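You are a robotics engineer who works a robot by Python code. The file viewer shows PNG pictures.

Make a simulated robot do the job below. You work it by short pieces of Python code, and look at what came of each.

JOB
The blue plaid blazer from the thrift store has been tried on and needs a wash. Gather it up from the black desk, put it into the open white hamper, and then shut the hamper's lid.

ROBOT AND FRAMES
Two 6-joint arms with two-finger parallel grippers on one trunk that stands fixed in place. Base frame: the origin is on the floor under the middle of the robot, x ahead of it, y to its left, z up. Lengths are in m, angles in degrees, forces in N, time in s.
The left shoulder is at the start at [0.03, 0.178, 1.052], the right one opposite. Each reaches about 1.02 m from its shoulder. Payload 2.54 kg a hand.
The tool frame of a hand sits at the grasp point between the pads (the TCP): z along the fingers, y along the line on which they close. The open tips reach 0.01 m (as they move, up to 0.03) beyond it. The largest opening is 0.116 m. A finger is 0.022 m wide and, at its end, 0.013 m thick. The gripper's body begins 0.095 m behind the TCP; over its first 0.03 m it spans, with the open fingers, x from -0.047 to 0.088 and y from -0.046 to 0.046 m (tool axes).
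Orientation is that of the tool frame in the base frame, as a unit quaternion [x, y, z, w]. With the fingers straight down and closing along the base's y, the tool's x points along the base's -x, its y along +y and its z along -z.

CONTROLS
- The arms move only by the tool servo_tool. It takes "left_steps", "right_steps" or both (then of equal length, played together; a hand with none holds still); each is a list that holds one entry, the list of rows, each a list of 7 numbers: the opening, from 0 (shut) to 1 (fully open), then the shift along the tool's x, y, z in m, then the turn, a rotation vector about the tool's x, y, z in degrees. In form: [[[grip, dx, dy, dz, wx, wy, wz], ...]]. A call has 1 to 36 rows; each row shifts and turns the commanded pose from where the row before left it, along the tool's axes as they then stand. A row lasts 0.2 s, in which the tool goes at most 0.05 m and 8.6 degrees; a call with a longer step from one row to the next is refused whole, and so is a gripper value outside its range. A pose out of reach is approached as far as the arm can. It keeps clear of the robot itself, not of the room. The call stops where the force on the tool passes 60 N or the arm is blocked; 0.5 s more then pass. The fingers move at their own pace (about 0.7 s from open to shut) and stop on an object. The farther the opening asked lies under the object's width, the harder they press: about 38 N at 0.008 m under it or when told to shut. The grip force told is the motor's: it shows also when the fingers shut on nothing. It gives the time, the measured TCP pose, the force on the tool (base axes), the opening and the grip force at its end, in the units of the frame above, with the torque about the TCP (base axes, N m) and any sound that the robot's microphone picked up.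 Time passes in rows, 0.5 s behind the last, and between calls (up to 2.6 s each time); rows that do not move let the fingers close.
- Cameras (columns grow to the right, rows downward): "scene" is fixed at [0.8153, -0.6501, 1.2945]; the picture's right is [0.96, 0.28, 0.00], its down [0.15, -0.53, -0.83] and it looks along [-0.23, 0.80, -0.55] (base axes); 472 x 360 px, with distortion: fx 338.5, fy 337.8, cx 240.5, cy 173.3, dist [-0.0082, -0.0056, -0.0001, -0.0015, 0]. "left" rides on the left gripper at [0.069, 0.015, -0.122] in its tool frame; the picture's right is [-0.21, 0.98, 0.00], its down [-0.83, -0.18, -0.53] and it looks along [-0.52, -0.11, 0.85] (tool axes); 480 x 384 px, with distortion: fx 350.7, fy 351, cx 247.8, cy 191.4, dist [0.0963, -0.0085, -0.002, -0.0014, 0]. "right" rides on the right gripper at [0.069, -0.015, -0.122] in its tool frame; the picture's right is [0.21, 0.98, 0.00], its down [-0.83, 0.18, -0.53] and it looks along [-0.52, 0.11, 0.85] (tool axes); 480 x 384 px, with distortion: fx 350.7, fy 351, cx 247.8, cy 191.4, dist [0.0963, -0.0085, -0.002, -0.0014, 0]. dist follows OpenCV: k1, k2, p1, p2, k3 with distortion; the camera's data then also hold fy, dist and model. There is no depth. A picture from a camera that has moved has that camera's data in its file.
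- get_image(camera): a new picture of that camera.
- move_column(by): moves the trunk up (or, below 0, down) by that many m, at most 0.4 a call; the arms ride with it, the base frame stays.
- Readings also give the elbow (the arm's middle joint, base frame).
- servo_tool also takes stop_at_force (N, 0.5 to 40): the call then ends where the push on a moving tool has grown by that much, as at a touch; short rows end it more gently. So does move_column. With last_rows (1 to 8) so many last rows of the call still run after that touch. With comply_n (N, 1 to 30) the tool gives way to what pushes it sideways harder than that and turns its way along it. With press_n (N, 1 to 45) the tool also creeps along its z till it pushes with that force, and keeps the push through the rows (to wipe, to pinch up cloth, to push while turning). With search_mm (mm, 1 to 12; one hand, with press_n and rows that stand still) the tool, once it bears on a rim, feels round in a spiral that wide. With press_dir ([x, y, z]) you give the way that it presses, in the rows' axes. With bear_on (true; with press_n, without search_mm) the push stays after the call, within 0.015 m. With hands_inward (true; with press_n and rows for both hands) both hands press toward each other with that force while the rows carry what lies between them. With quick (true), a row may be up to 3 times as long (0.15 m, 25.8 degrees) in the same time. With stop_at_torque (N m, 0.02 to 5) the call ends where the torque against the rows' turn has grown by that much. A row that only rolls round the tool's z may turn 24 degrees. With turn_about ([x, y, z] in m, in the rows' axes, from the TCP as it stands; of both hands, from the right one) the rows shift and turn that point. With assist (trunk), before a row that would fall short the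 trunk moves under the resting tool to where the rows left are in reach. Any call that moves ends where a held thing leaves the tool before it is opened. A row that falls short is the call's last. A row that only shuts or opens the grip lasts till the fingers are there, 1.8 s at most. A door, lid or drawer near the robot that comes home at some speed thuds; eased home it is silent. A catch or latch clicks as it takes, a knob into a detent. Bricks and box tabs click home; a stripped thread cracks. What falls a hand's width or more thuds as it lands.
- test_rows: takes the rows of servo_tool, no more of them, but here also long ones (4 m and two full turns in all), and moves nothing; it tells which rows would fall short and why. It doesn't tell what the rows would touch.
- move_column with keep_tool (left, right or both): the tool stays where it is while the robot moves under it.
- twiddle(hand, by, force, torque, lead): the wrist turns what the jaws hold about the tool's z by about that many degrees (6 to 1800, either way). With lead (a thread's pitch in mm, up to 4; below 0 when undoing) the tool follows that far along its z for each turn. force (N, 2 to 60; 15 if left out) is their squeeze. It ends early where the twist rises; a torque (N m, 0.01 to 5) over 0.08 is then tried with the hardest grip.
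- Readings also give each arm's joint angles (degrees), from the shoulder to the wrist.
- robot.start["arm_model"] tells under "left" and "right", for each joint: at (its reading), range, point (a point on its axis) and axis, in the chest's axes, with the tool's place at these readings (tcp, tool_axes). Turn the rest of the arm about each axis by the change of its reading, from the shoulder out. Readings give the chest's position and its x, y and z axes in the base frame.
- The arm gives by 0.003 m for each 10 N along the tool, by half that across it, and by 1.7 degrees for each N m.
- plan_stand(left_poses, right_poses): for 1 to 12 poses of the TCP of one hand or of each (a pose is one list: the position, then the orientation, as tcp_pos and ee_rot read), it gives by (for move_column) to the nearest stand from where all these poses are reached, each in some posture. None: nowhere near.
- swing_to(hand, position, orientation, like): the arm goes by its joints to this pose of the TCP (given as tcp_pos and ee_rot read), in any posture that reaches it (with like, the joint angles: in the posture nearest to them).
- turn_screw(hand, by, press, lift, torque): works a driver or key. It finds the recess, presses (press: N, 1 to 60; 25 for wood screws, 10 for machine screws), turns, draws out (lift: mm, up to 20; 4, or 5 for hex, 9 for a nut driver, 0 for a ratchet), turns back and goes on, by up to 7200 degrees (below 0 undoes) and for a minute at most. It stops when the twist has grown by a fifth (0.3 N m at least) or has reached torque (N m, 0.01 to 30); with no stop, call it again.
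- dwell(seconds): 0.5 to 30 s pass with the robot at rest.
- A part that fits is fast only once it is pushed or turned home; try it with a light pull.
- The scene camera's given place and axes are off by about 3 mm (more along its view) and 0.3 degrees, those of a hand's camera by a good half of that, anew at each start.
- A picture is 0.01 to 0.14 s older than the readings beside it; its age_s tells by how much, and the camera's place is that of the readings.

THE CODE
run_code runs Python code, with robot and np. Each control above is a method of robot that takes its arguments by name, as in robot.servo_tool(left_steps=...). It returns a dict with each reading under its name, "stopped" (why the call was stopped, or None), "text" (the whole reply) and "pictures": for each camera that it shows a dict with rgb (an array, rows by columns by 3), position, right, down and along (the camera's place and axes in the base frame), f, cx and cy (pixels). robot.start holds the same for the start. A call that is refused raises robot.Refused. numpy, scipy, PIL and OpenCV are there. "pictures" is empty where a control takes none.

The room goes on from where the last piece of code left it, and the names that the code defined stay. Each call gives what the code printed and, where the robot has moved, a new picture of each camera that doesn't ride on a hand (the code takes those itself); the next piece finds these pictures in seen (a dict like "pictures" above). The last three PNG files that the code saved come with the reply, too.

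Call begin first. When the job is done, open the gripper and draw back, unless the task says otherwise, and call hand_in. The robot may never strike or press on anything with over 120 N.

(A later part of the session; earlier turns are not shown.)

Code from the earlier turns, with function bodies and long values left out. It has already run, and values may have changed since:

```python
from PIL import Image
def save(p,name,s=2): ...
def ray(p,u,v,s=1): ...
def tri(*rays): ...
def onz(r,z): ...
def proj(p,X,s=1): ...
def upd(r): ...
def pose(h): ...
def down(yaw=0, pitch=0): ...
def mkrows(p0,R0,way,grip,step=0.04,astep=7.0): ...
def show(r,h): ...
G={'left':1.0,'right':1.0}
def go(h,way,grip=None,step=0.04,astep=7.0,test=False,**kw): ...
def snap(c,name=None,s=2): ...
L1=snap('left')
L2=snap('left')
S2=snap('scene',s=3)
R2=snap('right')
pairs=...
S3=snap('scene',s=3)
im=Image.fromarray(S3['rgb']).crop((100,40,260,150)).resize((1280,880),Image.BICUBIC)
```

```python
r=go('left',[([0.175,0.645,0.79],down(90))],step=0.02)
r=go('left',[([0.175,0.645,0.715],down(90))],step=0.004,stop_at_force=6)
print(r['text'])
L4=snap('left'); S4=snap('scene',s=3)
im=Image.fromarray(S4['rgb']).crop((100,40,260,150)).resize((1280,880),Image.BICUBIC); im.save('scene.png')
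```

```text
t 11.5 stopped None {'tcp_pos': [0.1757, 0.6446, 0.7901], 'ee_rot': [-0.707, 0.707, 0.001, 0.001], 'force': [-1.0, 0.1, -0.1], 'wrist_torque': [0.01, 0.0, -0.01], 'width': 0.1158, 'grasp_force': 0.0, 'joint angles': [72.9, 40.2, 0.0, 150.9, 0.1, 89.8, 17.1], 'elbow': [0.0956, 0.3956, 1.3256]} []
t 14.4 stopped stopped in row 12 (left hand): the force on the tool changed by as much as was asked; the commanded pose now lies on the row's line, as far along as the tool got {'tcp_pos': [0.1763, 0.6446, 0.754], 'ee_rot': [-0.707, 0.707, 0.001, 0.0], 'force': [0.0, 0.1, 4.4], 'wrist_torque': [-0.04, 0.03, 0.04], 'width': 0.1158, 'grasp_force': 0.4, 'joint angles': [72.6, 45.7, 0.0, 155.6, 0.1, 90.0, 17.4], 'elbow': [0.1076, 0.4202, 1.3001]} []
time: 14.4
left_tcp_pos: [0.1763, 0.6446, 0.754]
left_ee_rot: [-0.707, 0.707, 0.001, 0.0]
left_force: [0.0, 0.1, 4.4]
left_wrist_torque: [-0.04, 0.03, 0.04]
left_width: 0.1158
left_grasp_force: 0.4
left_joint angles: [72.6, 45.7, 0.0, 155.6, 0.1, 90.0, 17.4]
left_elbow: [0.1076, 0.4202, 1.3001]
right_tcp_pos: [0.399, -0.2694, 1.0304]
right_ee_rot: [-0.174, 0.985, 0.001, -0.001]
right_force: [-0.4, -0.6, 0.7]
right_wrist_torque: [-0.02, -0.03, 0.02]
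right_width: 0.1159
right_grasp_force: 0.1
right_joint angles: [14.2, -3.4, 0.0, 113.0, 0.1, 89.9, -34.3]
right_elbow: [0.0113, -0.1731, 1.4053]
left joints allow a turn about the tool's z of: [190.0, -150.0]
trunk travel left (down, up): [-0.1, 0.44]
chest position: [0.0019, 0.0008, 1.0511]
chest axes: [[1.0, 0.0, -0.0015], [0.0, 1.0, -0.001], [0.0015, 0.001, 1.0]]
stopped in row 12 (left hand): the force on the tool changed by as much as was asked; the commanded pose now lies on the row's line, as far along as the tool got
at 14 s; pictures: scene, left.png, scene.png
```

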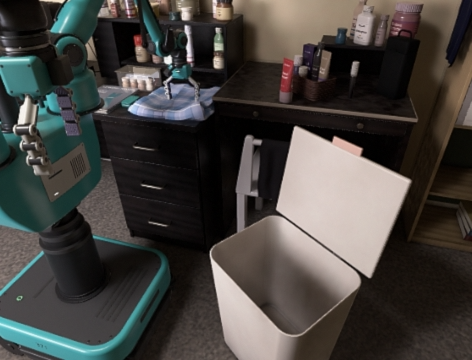

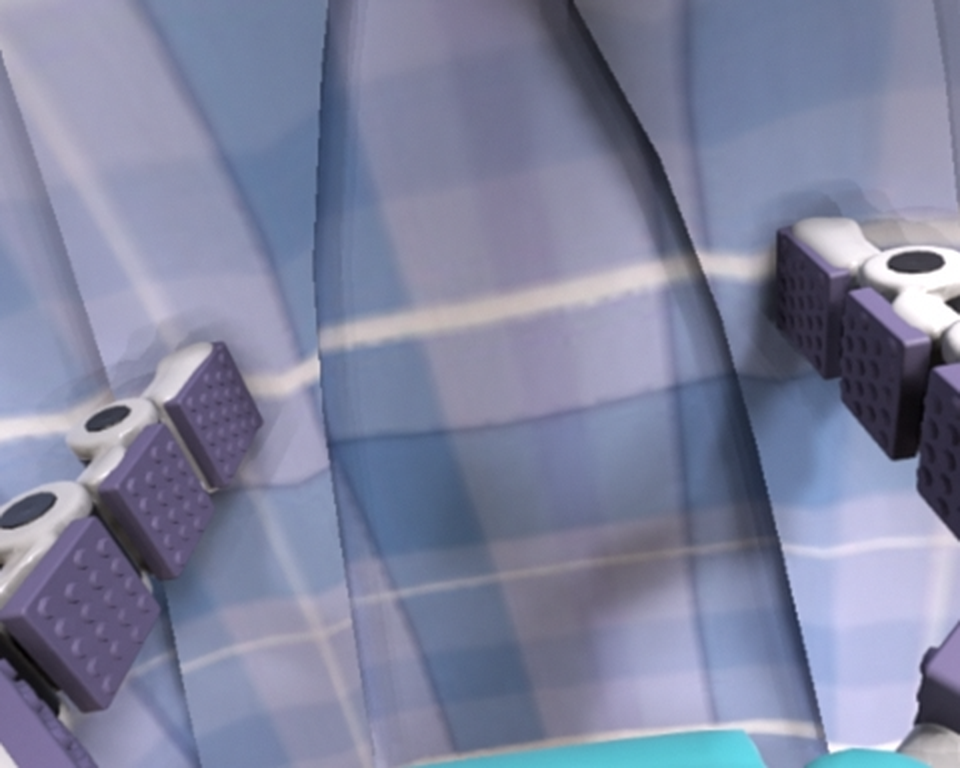

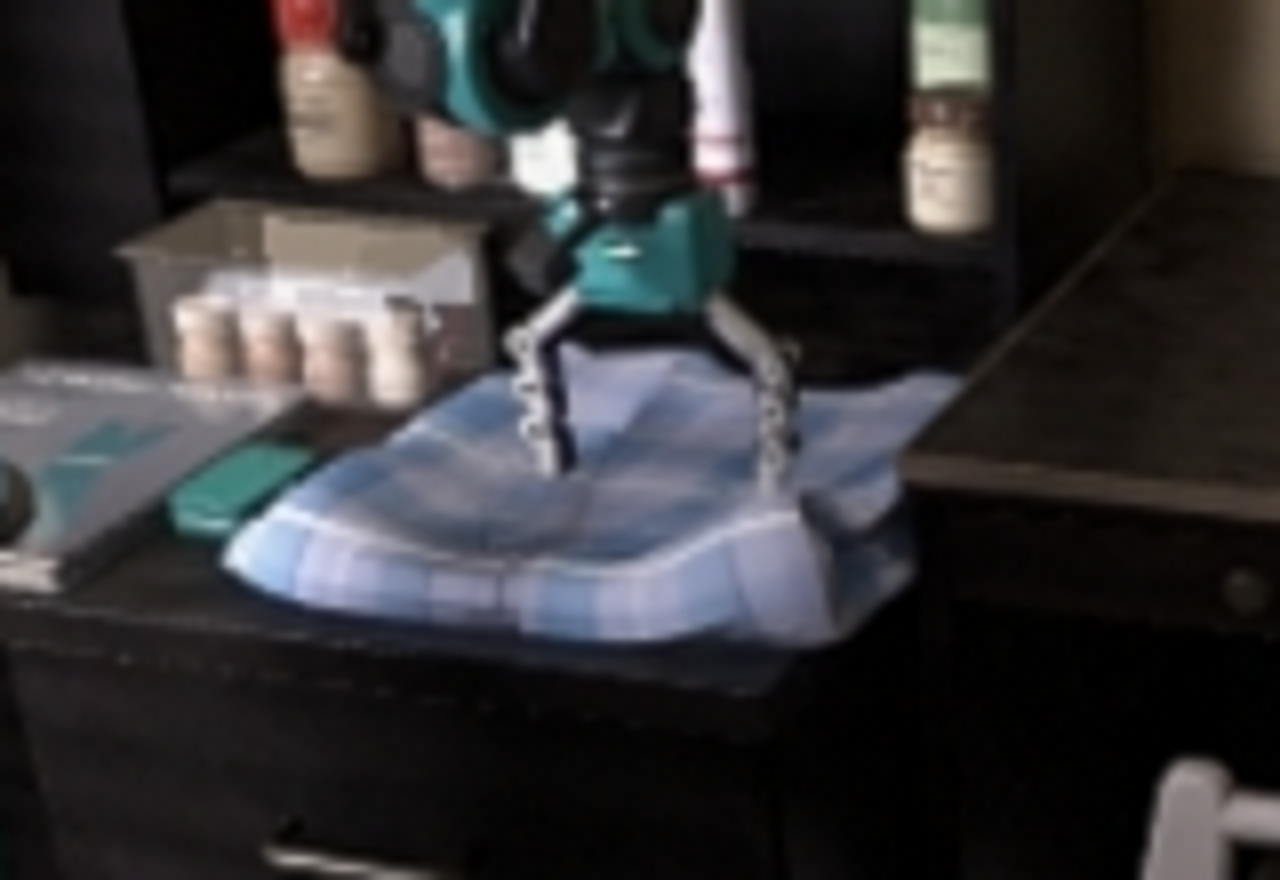

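```python
rows=[[1.0,0,0,0,0,0,0]]*3+[[float(g),0,0,0,0,0,0] for g in np.linspace(0.94,0,17)]+[[0.0,0,0,0,0,0,0]]*3
r=upd(robot.servo_tool(left_steps=[rows],press_n=10)); G['left']=0.0
print(r['text'])
def crop(p,box,name,s=8):
    im=Image.fromarray(p['rgb']).crop(box); im.resize((im.width*s,im.height*s),Image.BICUBIC).save(name)
L5=snap('left'); S5=snap('scene',s=3); crop(S5,(100,40,260,150),'scene.png')
```

```text
time: 19.7
left_tcp_pos: [0.1781, 0.6426, 0.7727]
left_ee_rot: [-0.704, 0.71, 0.0, -0.001]
left_force: [0.8, -0.5, 10.8]
left_mean force: [-0.1, -0.16, 15.21]
left_wrist_torque: [0.08, 0.0, -0.19]
left_width: 0.0079
left_grasp_force: 29.2
left_joint angles: [72.5, 43.1, 0.0, 153.3, 0.0, 90.1, 17.0]
left_elbow: [0.1012, 0.4098, 1.3081]
right_tcp_pos: [0.4002, -0.2707, 1.0307]
right_ee_rot: [-0.174, 0.985, 0.001, -0.001]
right_force: [0.3, 0.1, -0.1]
right_mean force: [0.01, 0.03, 0.01]
right_wrist_torque: [-0.01, 0.01, -0.04]
right_width: 0.1159
right_grasp_force: 0.0
right_joint angles: [14.2, -3.4, 0.0, 113.0, 0.1, 89.9, -34.3]
right_elbow: [0.0113, -0.1731, 1.4053]
left joints allow a turn about the tool's z of: [190.0, -150.0]
trunk travel left (down, up): [-0.1, 0.44]
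chest position: [0.0009, 0.0001, 1.0507]
chest axes: [[1.0, 0.0, -0.0013], [0.0, 1.0, -0.0002], [0.0013, 0.0002, 1.0]]
at 20 s; pictures: scene, left.png, scene.png
```

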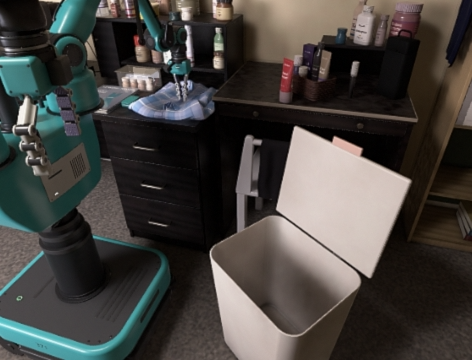

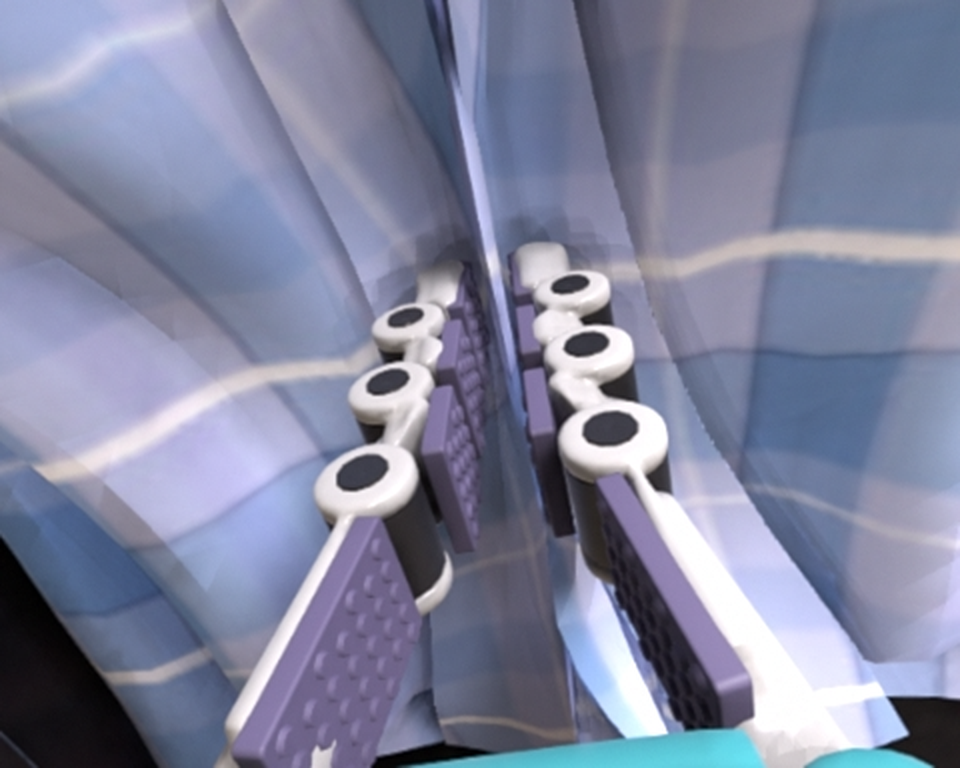

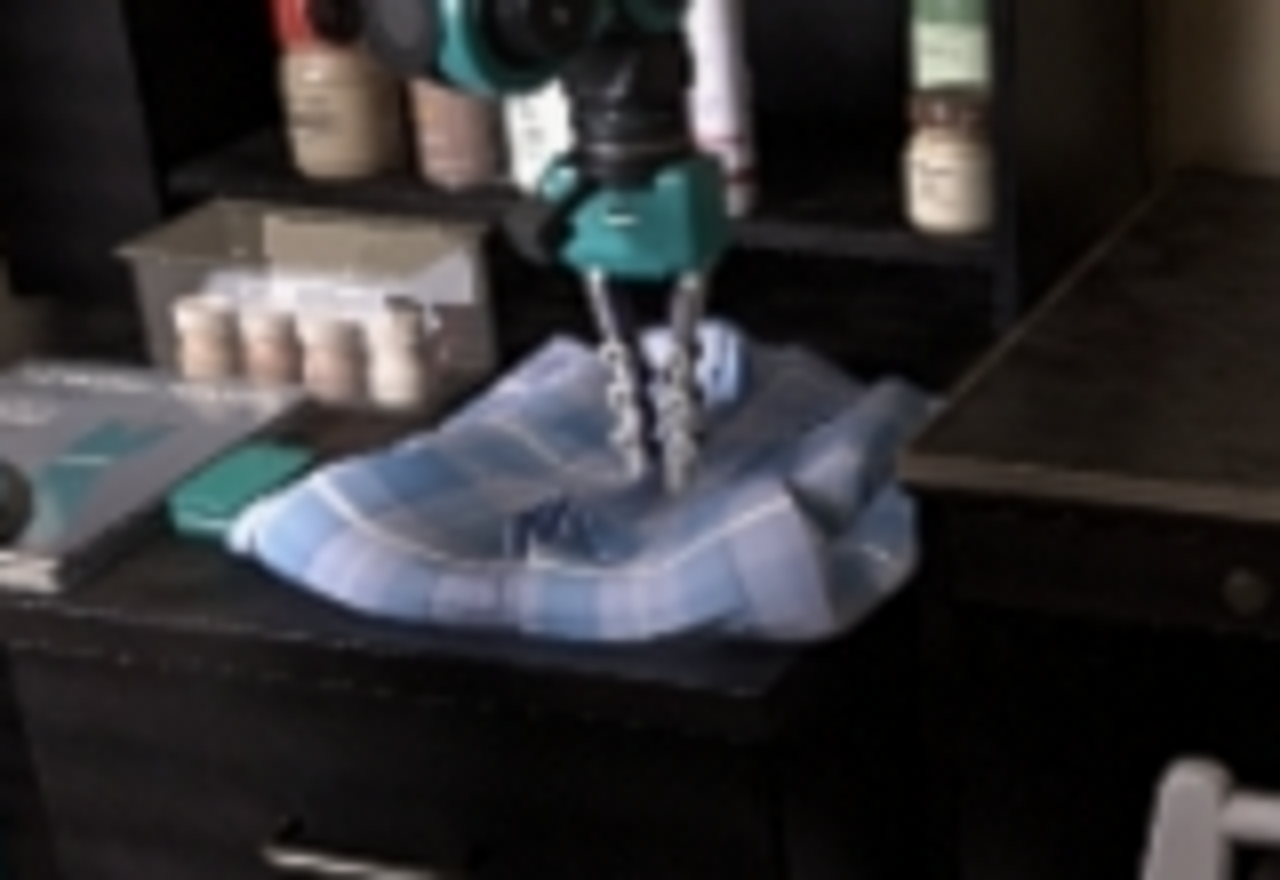

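```python
r=go('left',[([0.18,0.64,0.80],down(90))],step=0.007)
r=go('left',[([0.18,0.63,0.90],down(90))],step=0.012)
L6=snap('left'); S6=snap('scene',s=3); crop(S6,(100,20,260,150),'scene.png',7)
```

```text
t 21.1 stopped None {'tcp_pos': [0.18, 0.6419, 0.7964], 'ee_rot': [0.708, -0.706, 0.001, -0.001], 'force': [-0.2, -0.2, -1.0], 'wrist_torque': [-0.01, 0.02, -0.06], 'width': 0.0067, 'grasp_force': 25.0, 'joint angles': [72.4, 39.1, 0.0, 150.0, 0.3, 90.0, 17.7], 'elbow': [0.0965, 0.3926, 1.3259]} []
t 23.7 stopped None {'tcp_pos': [0.1795, 0.6309, 0.8997], 'ee_rot': [0.709, -0.706, -0.002, 0.0], 'force': [1.0, 0.2, -3.8], 'wrist_torque': [0.2, -0.01, 0.0], 'width': 0.0067, 'grasp_force': 24.5, 'joint angles': [71.7, 23.6, 0.0, 134.5, -0.2, 89.8, 18.5], 'elbow': [0.0745, 0.3138, 1.3752]} []
at 24 s; pictures: scene, left.png, scene.png
```

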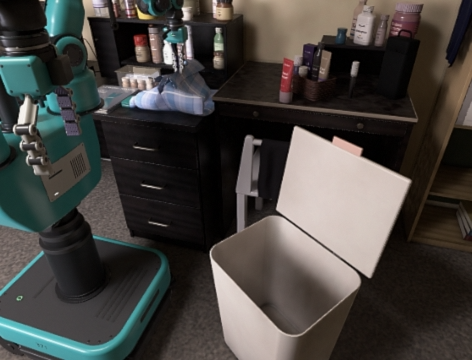

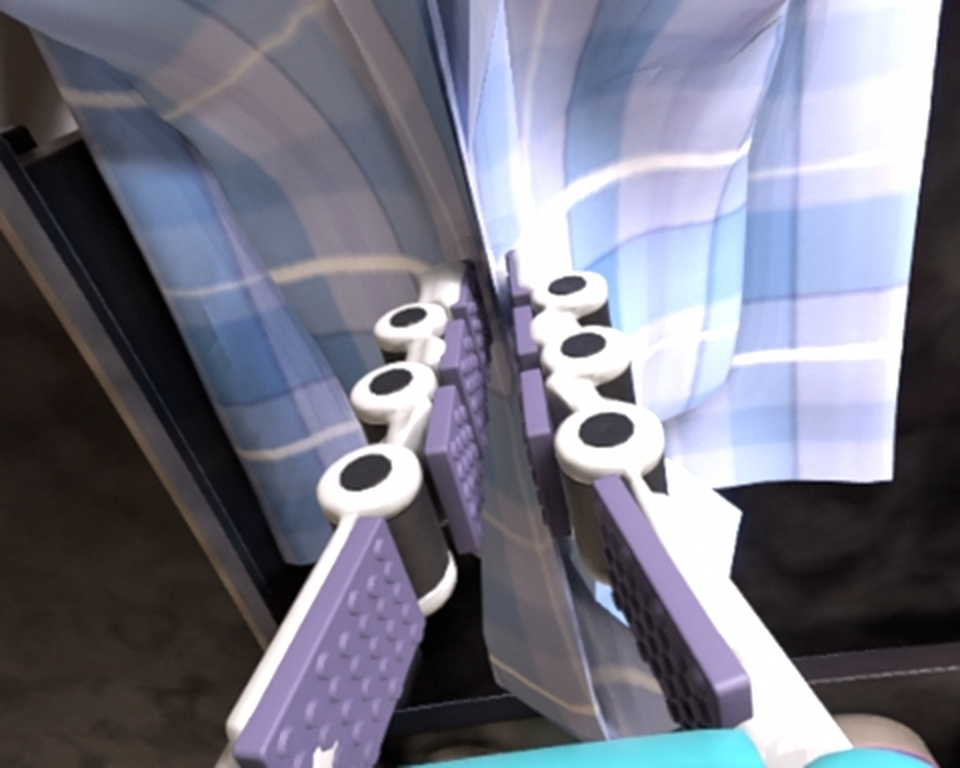

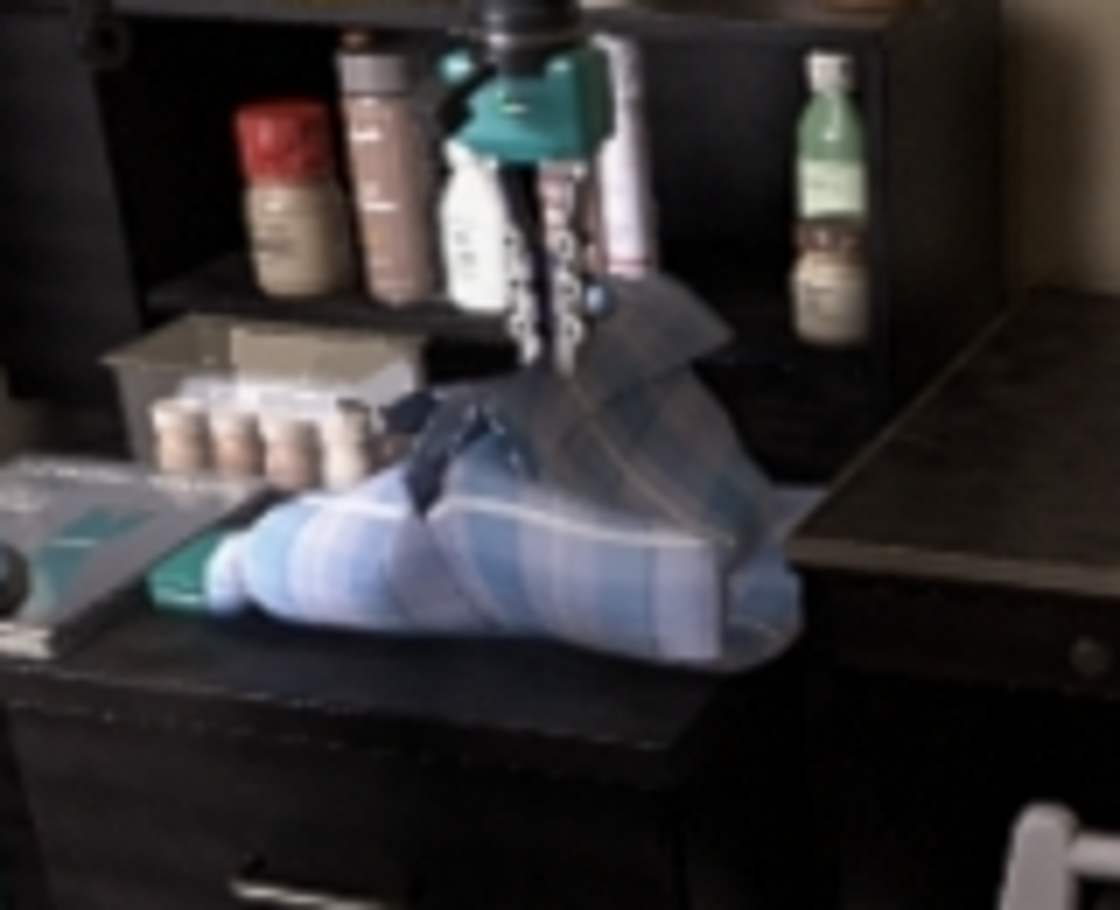

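```python
r=go('left',[([0.19,0.60,1.06],down(90))],step=0.012)
L7=snap('left'); S7=snap('scene',s=3); crop(S7,(90,0,270,150),'scene.png',6)
```

```text
t 27.9 stopped None {'tcp_pos': [0.1901, 0.6011, 1.0604], 'ee_rot': [0.708, -0.706, 0.002, 0.003], 'force': [0.2, 0.0, -4.8], 'wrist_torque': [-0.06, -0.01, 0.02], 'width': 0.0072, 'grasp_force': 25.3, 'joint angles': [69.5, 6.4, 0.0, 106.9, 0.1, 90.3, 20.7], 'elbow': [0.0458, 0.2176, 1.4038]} []
at 29 s; pictures: scene, left.png, scene.png
```

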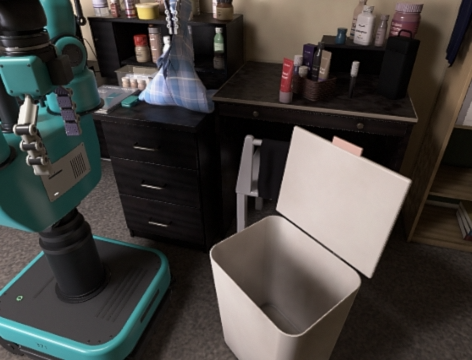

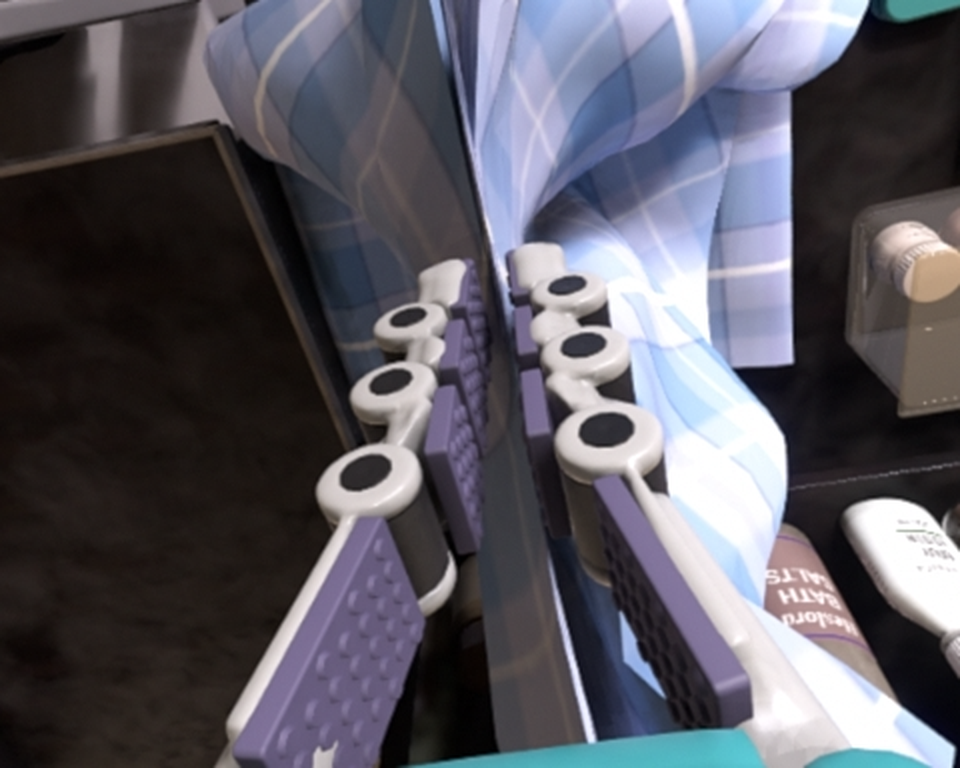

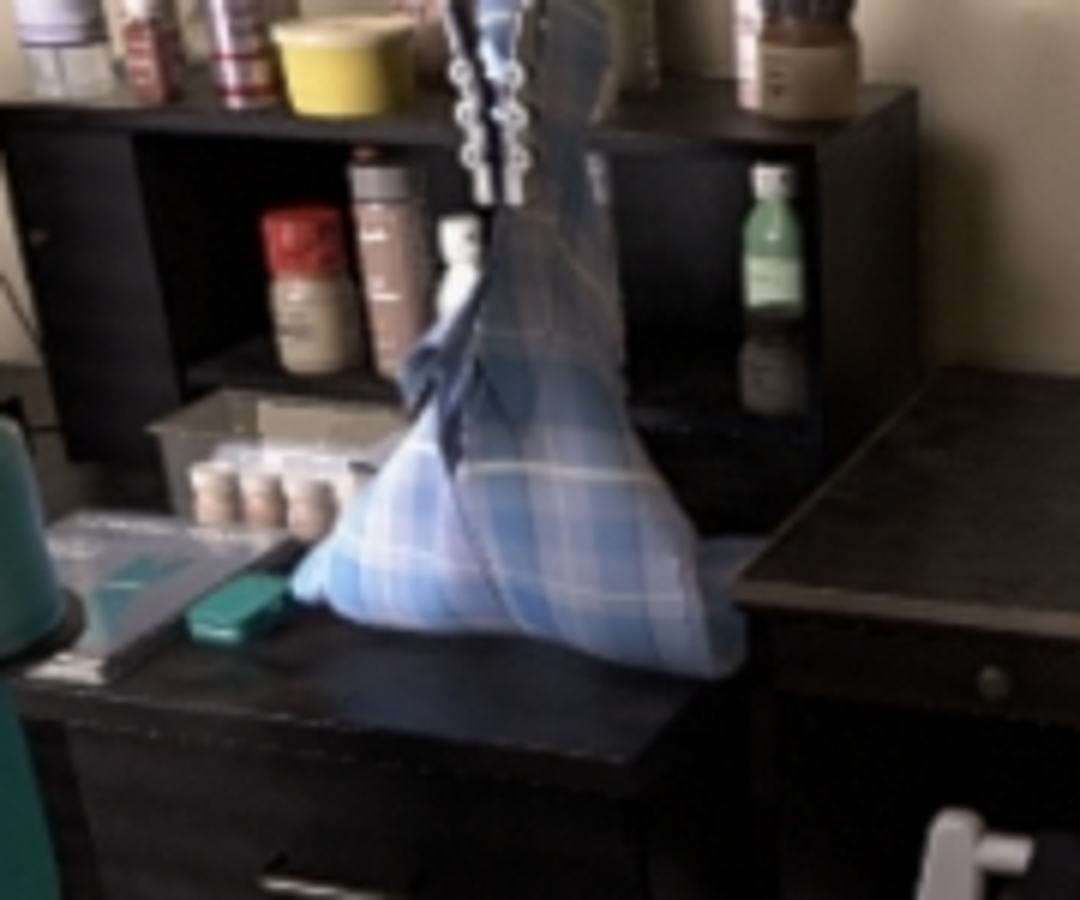

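```python
t=go('right',[([0.50,-0.17,1.12],down(100,45))],test=True)
t=go('left',[([0.20,0.58,1.22],down(90))],test=True)
```

```text
11 every row is in reach
4 every row is in reach
at 29 s; pictures: scene
```

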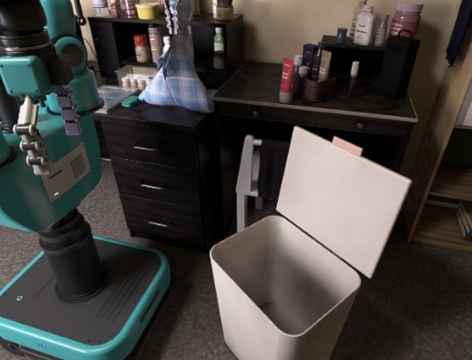

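```python
r=go('right',[([0.50,-0.17,1.12],down(100,45))])
r=go('left',[([0.20,0.58,1.22],down(90))],step=0.012)
def snapflip(c):
    p=snap(c); Image.open(c+'.png').rotate(180).save(c+'.png'); return p
L8=snap('left'); S8=snap('scene',s=3); crop(S8,(90,0,270,150),'scene.png',6); R8=snapflip('right')
```

```text
t 32.1 stopped None {'tcp_pos': [0.5001, -0.1687, 1.1192], 'ee_rot': [0.708, -0.593, -0.293, -0.248], 'force': [-0.6, 0.1, 0.0], 'wrist_torque': [0.03, 0.0, 0.02], 'width': 0.1159, 'grasp_force': 0.1, 'joint angles': [18.2, 18.1, 0.0, 106.7, 41.6, 109.3, -111.0], 'elbow': [0.1326, -0.2101, 1.3877]} []
t 35.7 stopped None {'tcp_pos': [0.199, 0.5786, 1.2197], 'ee_rot': [-0.706, 0.708, 0.0, 0.004], 'force': [-0.2, 0.5, -6.0], 'wrist_torque': [-0.06, -0.02, 0.04], 'width': 0.0069, 'grasp_force': 24.1, 'joint angles': [67.5, 1.6, 0.0, 79.0, 0.3, 89.5, 22.4], 'elbow': [0.0331, 0.1878, 1.4037]} []
at 37 s; pictures: scene, left.png, scene.png, right.png
```

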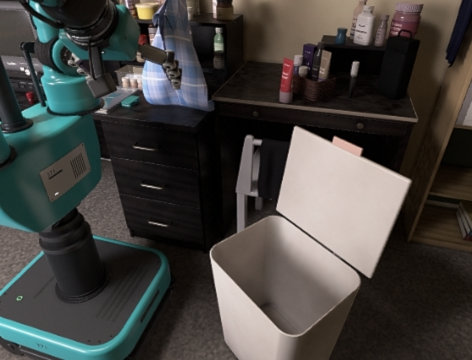

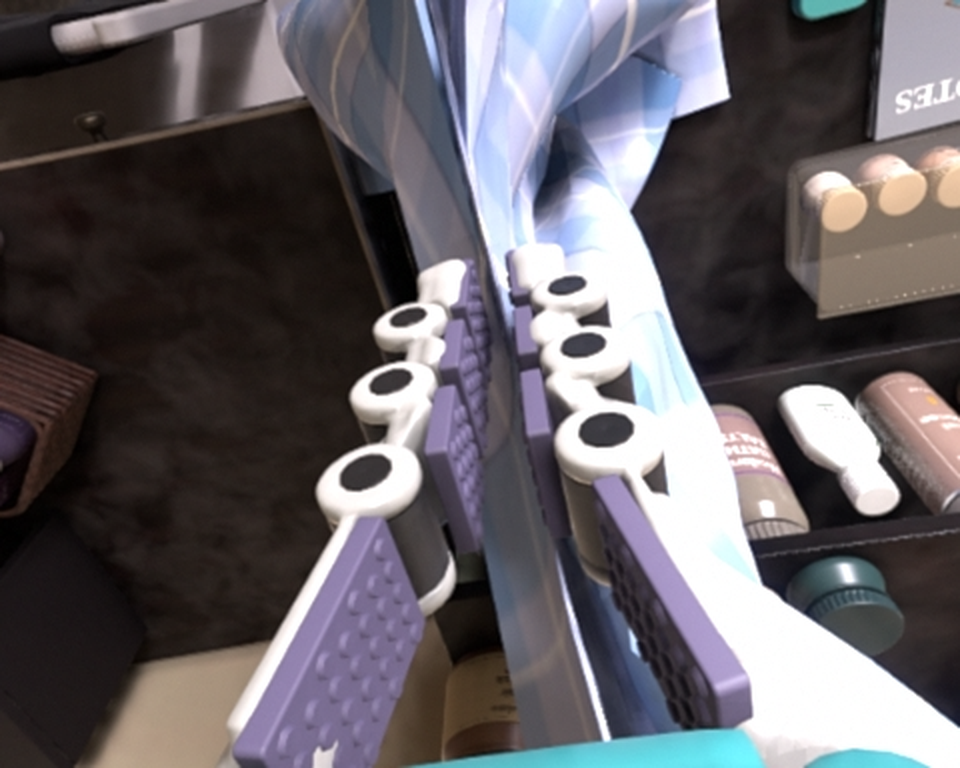

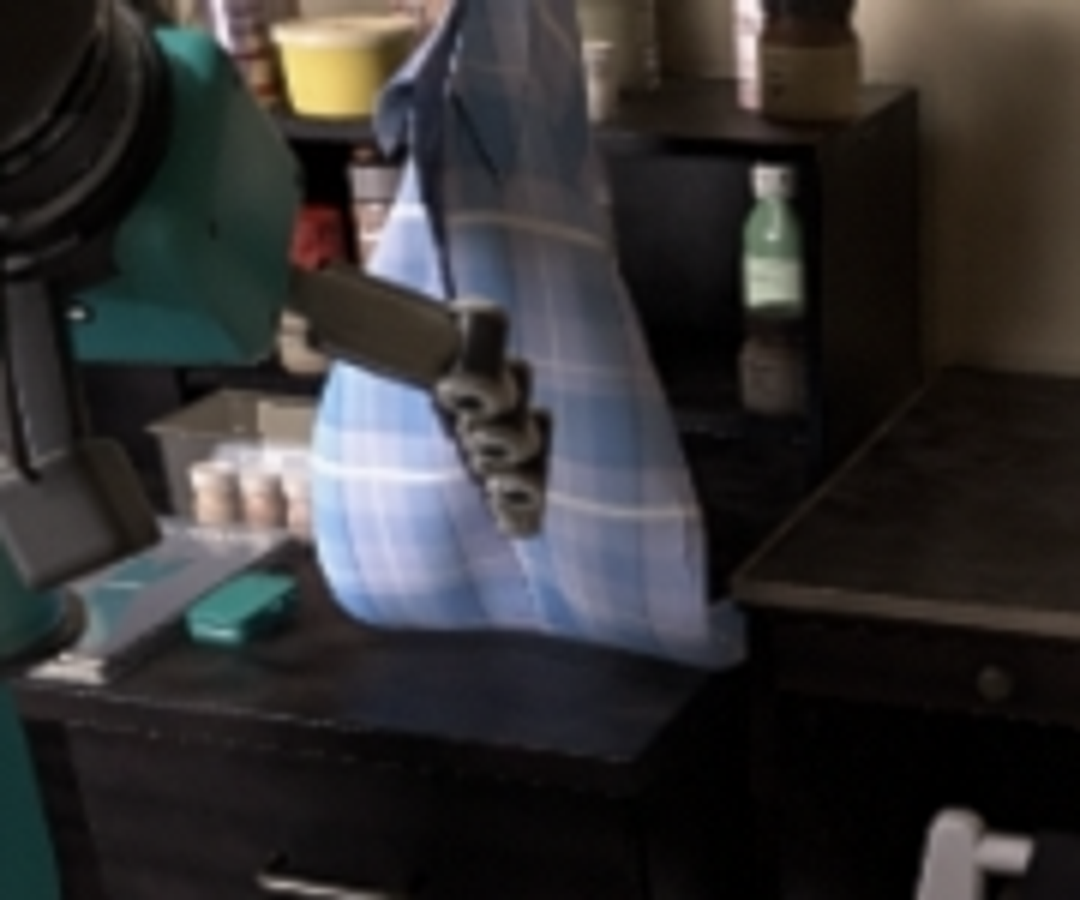

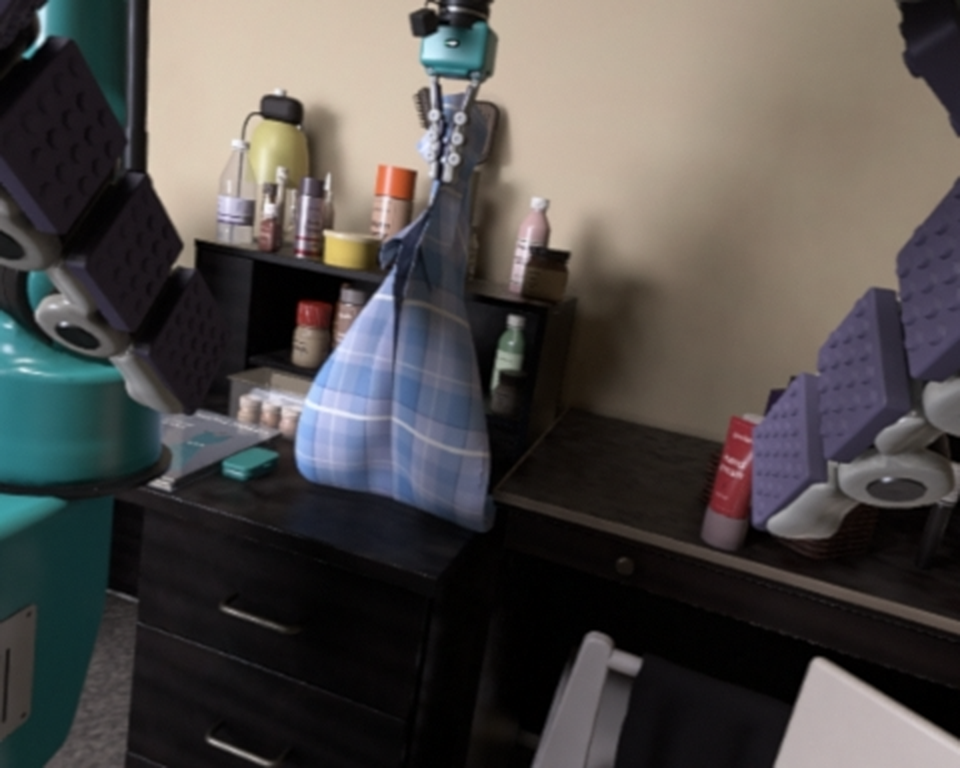

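```python
r=upd(robot.move_column(by=0.18,stop_at_force=15)); print(r['text'])
L9=snap('left'); S9=snap('scene',s=3); R9=snapflip('right')
```

```text
time: 48.9
left_tcp_pos: [0.1999, 0.5792, 1.3995]
left_ee_rot: [-0.706, 0.708, 0.0, 0.004]
left_force: [0.9, 0.6, -7.1]
left_wrist_torque: [-0.08, -0.05, 0.0]
left_width: 0.0069
left_grasp_force: 24.7
left_joint angles: [67.5, 1.7, 0.0, 78.8, 0.3, 89.5, 22.3]
left_elbow: [0.0355, 0.1888, 1.5827]
right_tcp_pos: [0.5, -0.1681, 1.2986]
right_ee_rot: [0.708, -0.593, -0.292, -0.248]
right_force: [0.2, -1.0, 0.3]
right_wrist_torque: [0.01, -0.01, -0.01]
right_width: 0.1159
right_grasp_force: 0.1
right_joint angles: [18.2, 18.0, 0.0, 106.4, 41.5, 109.3, -111.0]
right_elbow: [0.1352, -0.2118, 1.5677]
trunk travel left (down, up): [-0.28, 0.26]
chest position: [0.0032, 0.0018, 1.2286]
chest axes: [[1.0, 0.0, -0.0021], [0.0, 1.0, -0.0012], [0.0021, 0.0012, 1.0]]
at 49 s; pictures: scene, left.png, scene.png, right.png
```

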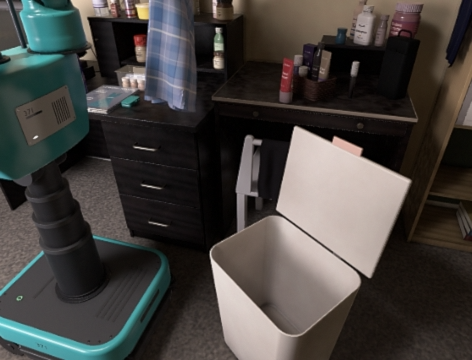

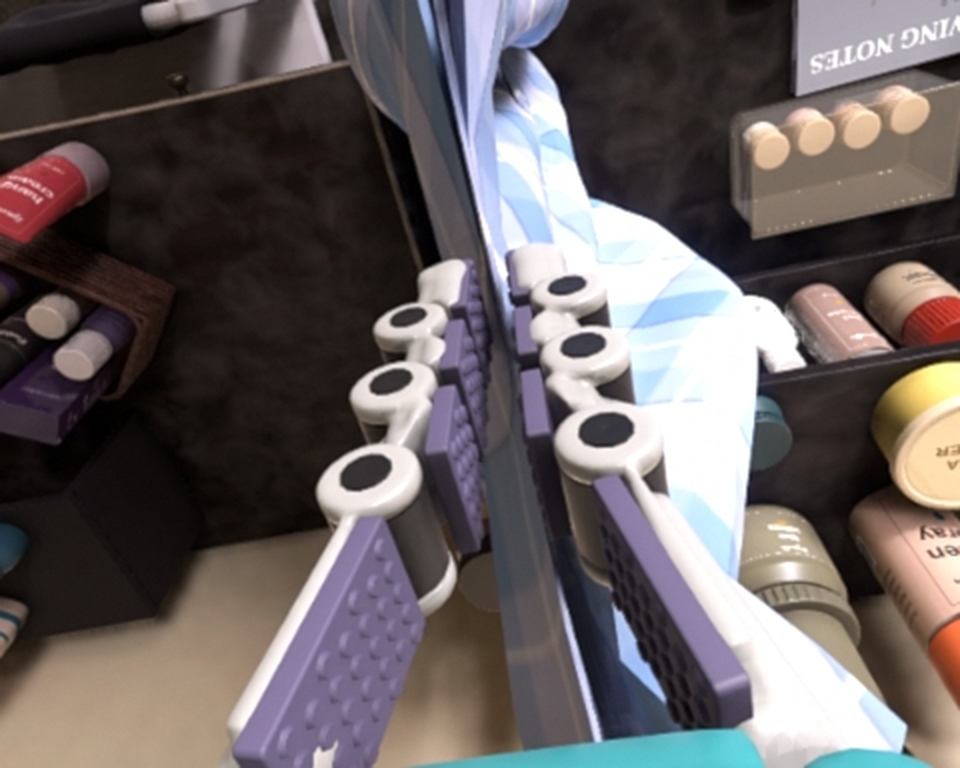

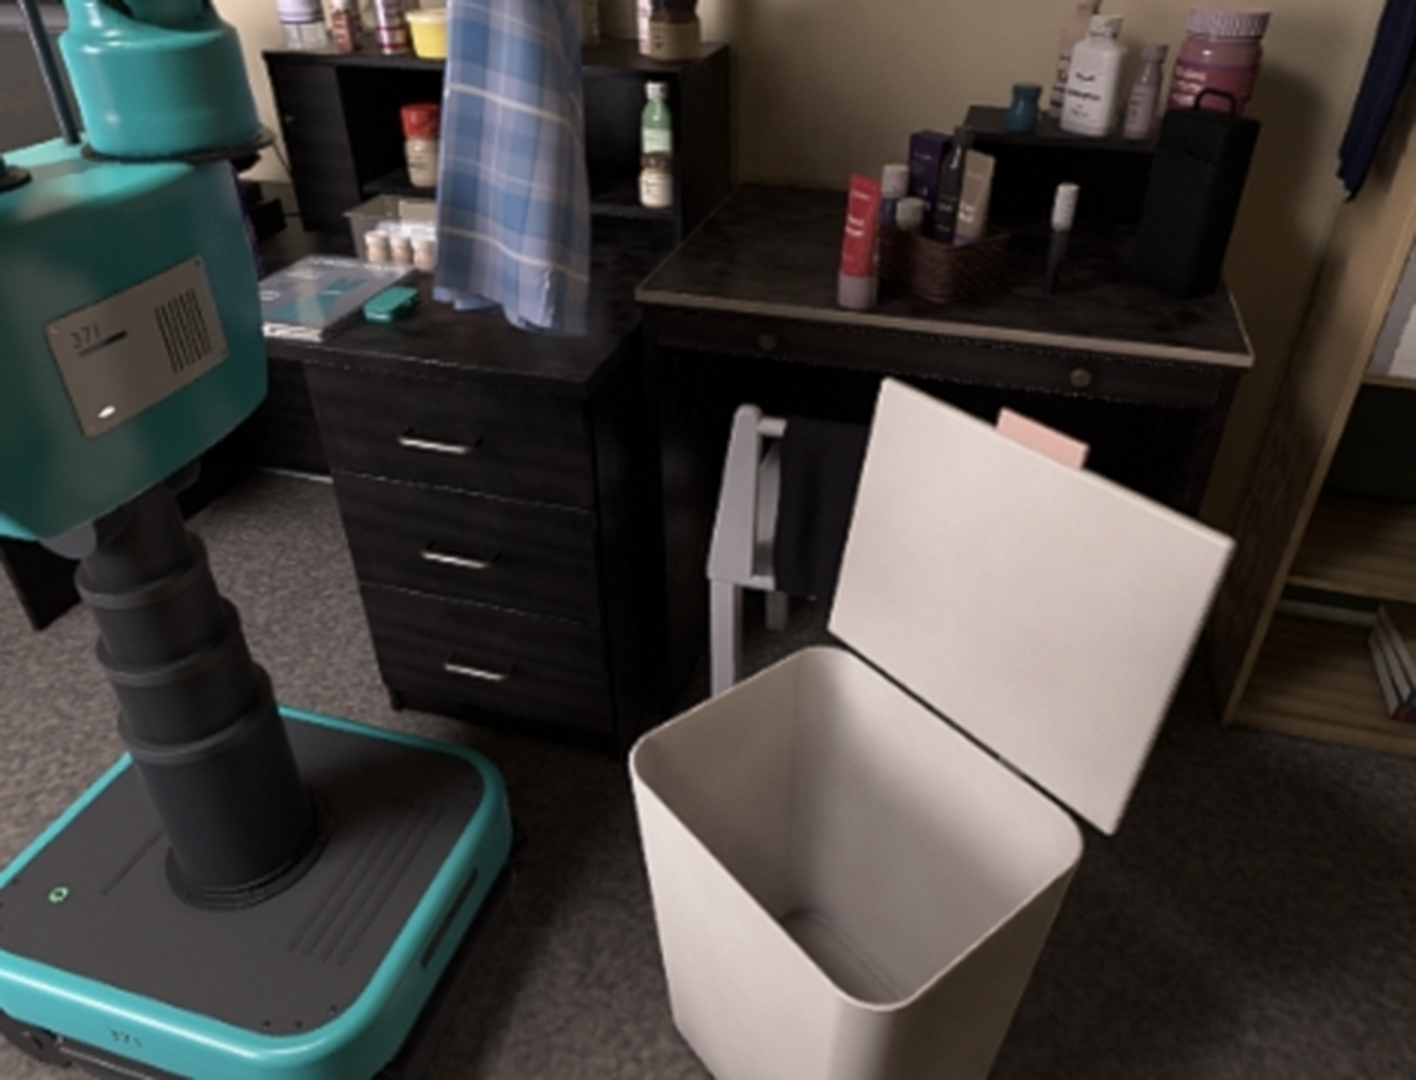

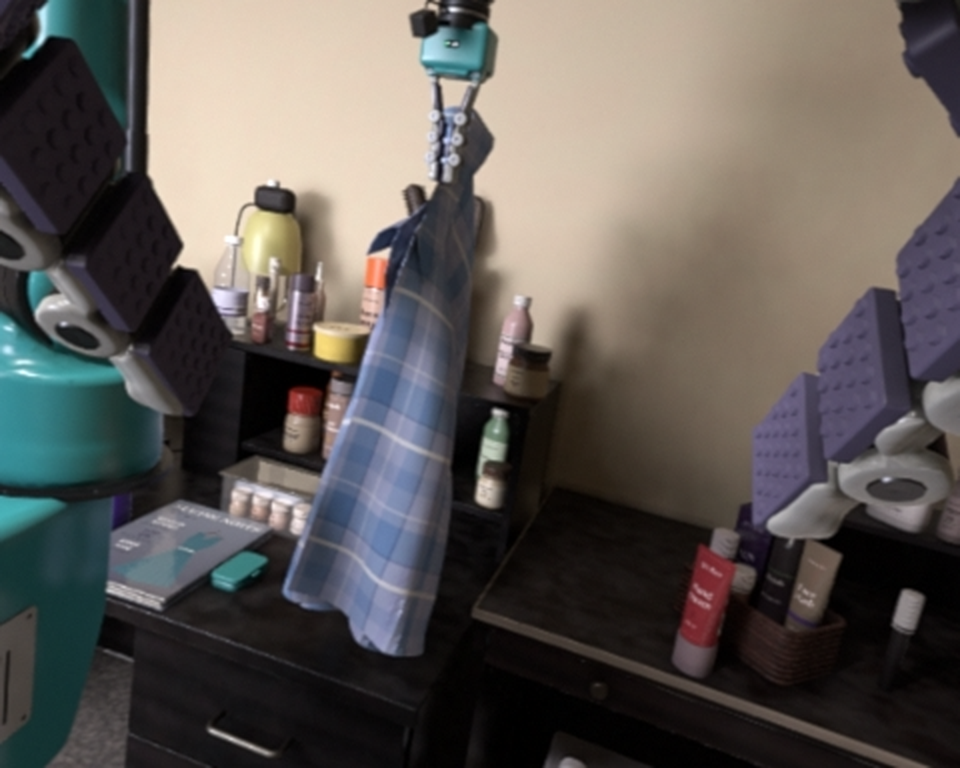

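```python
r=upd(robot.move_column(by=0.07,stop_at_force=15)); show(r,'left')
t=go('right',[([0.40,-0.42,1.25],down(65,30))],test=True)
t=go('left',[([0.26,0.47,1.47],down(90)),([0.47,0.30,1.47],down(70)),([0.70,0.04,1.45],down(54))],test=True)
```

```text
t 54.1 stopped None {'tcp_pos': [0.1981, 0.5797, 1.471], 'ee_rot': [-0.706, 0.708, 0.0, 0.004], 'force': [0.1, -0.2, -7.3], 'wrist_torque': [-0.08, 0.01, 0.01], 'width': 0.0069, 'grasp_force': 25.1, 'joint angles': [67.6, 1.7, 0.0, 78.9, 0.3, 89.5, 22.3], 'elbow': [0.0369, 0.1883, 1.6551]} []
7 every row is in reach
17 left hand would fall short: row 17 (row 17: the arm is stretched; short by 0.043 m and 2.0 degrees; the last pose is in reach with the trunk moved by 0.05 m; with assist the robot looks for a place from which the rows are in reach)
at 55 s; pictures: scene
```

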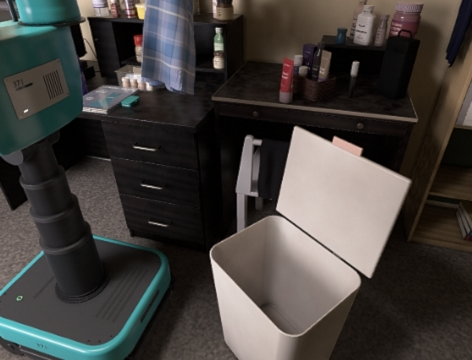

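```python
r=go('right',[([0.40,-0.42,1.25],down(65,30))])
r=go('left',[([0.26,0.47,1.47],down(90)),([0.45,0.29,1.46],down(70))],step=0.015,astep=2)
L10=snap('left'); S10=snap('scene',s=3); R10=snapflip('right')
```

```text
t 58.3 stopped None {'tcp_pos': [0.4001, -0.4221, 1.2503], 'ee_rot': [-0.521, 0.814, 0.139, 0.215], 'force': [-0.6, -0.7, 0.2], 'wrist_torque': [0.0, -0.03, 0.0], 'width': 0.1159, 'grasp_force': 0.1, 'joint angles': [48.2, 16.6, 0.0, 122.3, 27.7, 101.4, -110.5], 'elbow': [0.0962, -0.255, 1.6412]} []
t 65.1 stopped None {'tcp_pos': [0.4499, 0.2876, 1.4582], 'ee_rot': [-0.575, 0.818, -0.003, -0.001], 'force': [0.7, 0.3, -7.6], 'wrist_torque': [-0.1, 0.0, 0.06], 'width': 0.0069, 'grasp_force': 23.8, 'joint angles': [15.0, 1.3, 0.0, 81.0, 0.4, 89.9, 55.0], 'elbow': [0.0372, 0.18, 1.6529]} []
at 68 s; pictures: scene, left.png, scene.png, right.png
```

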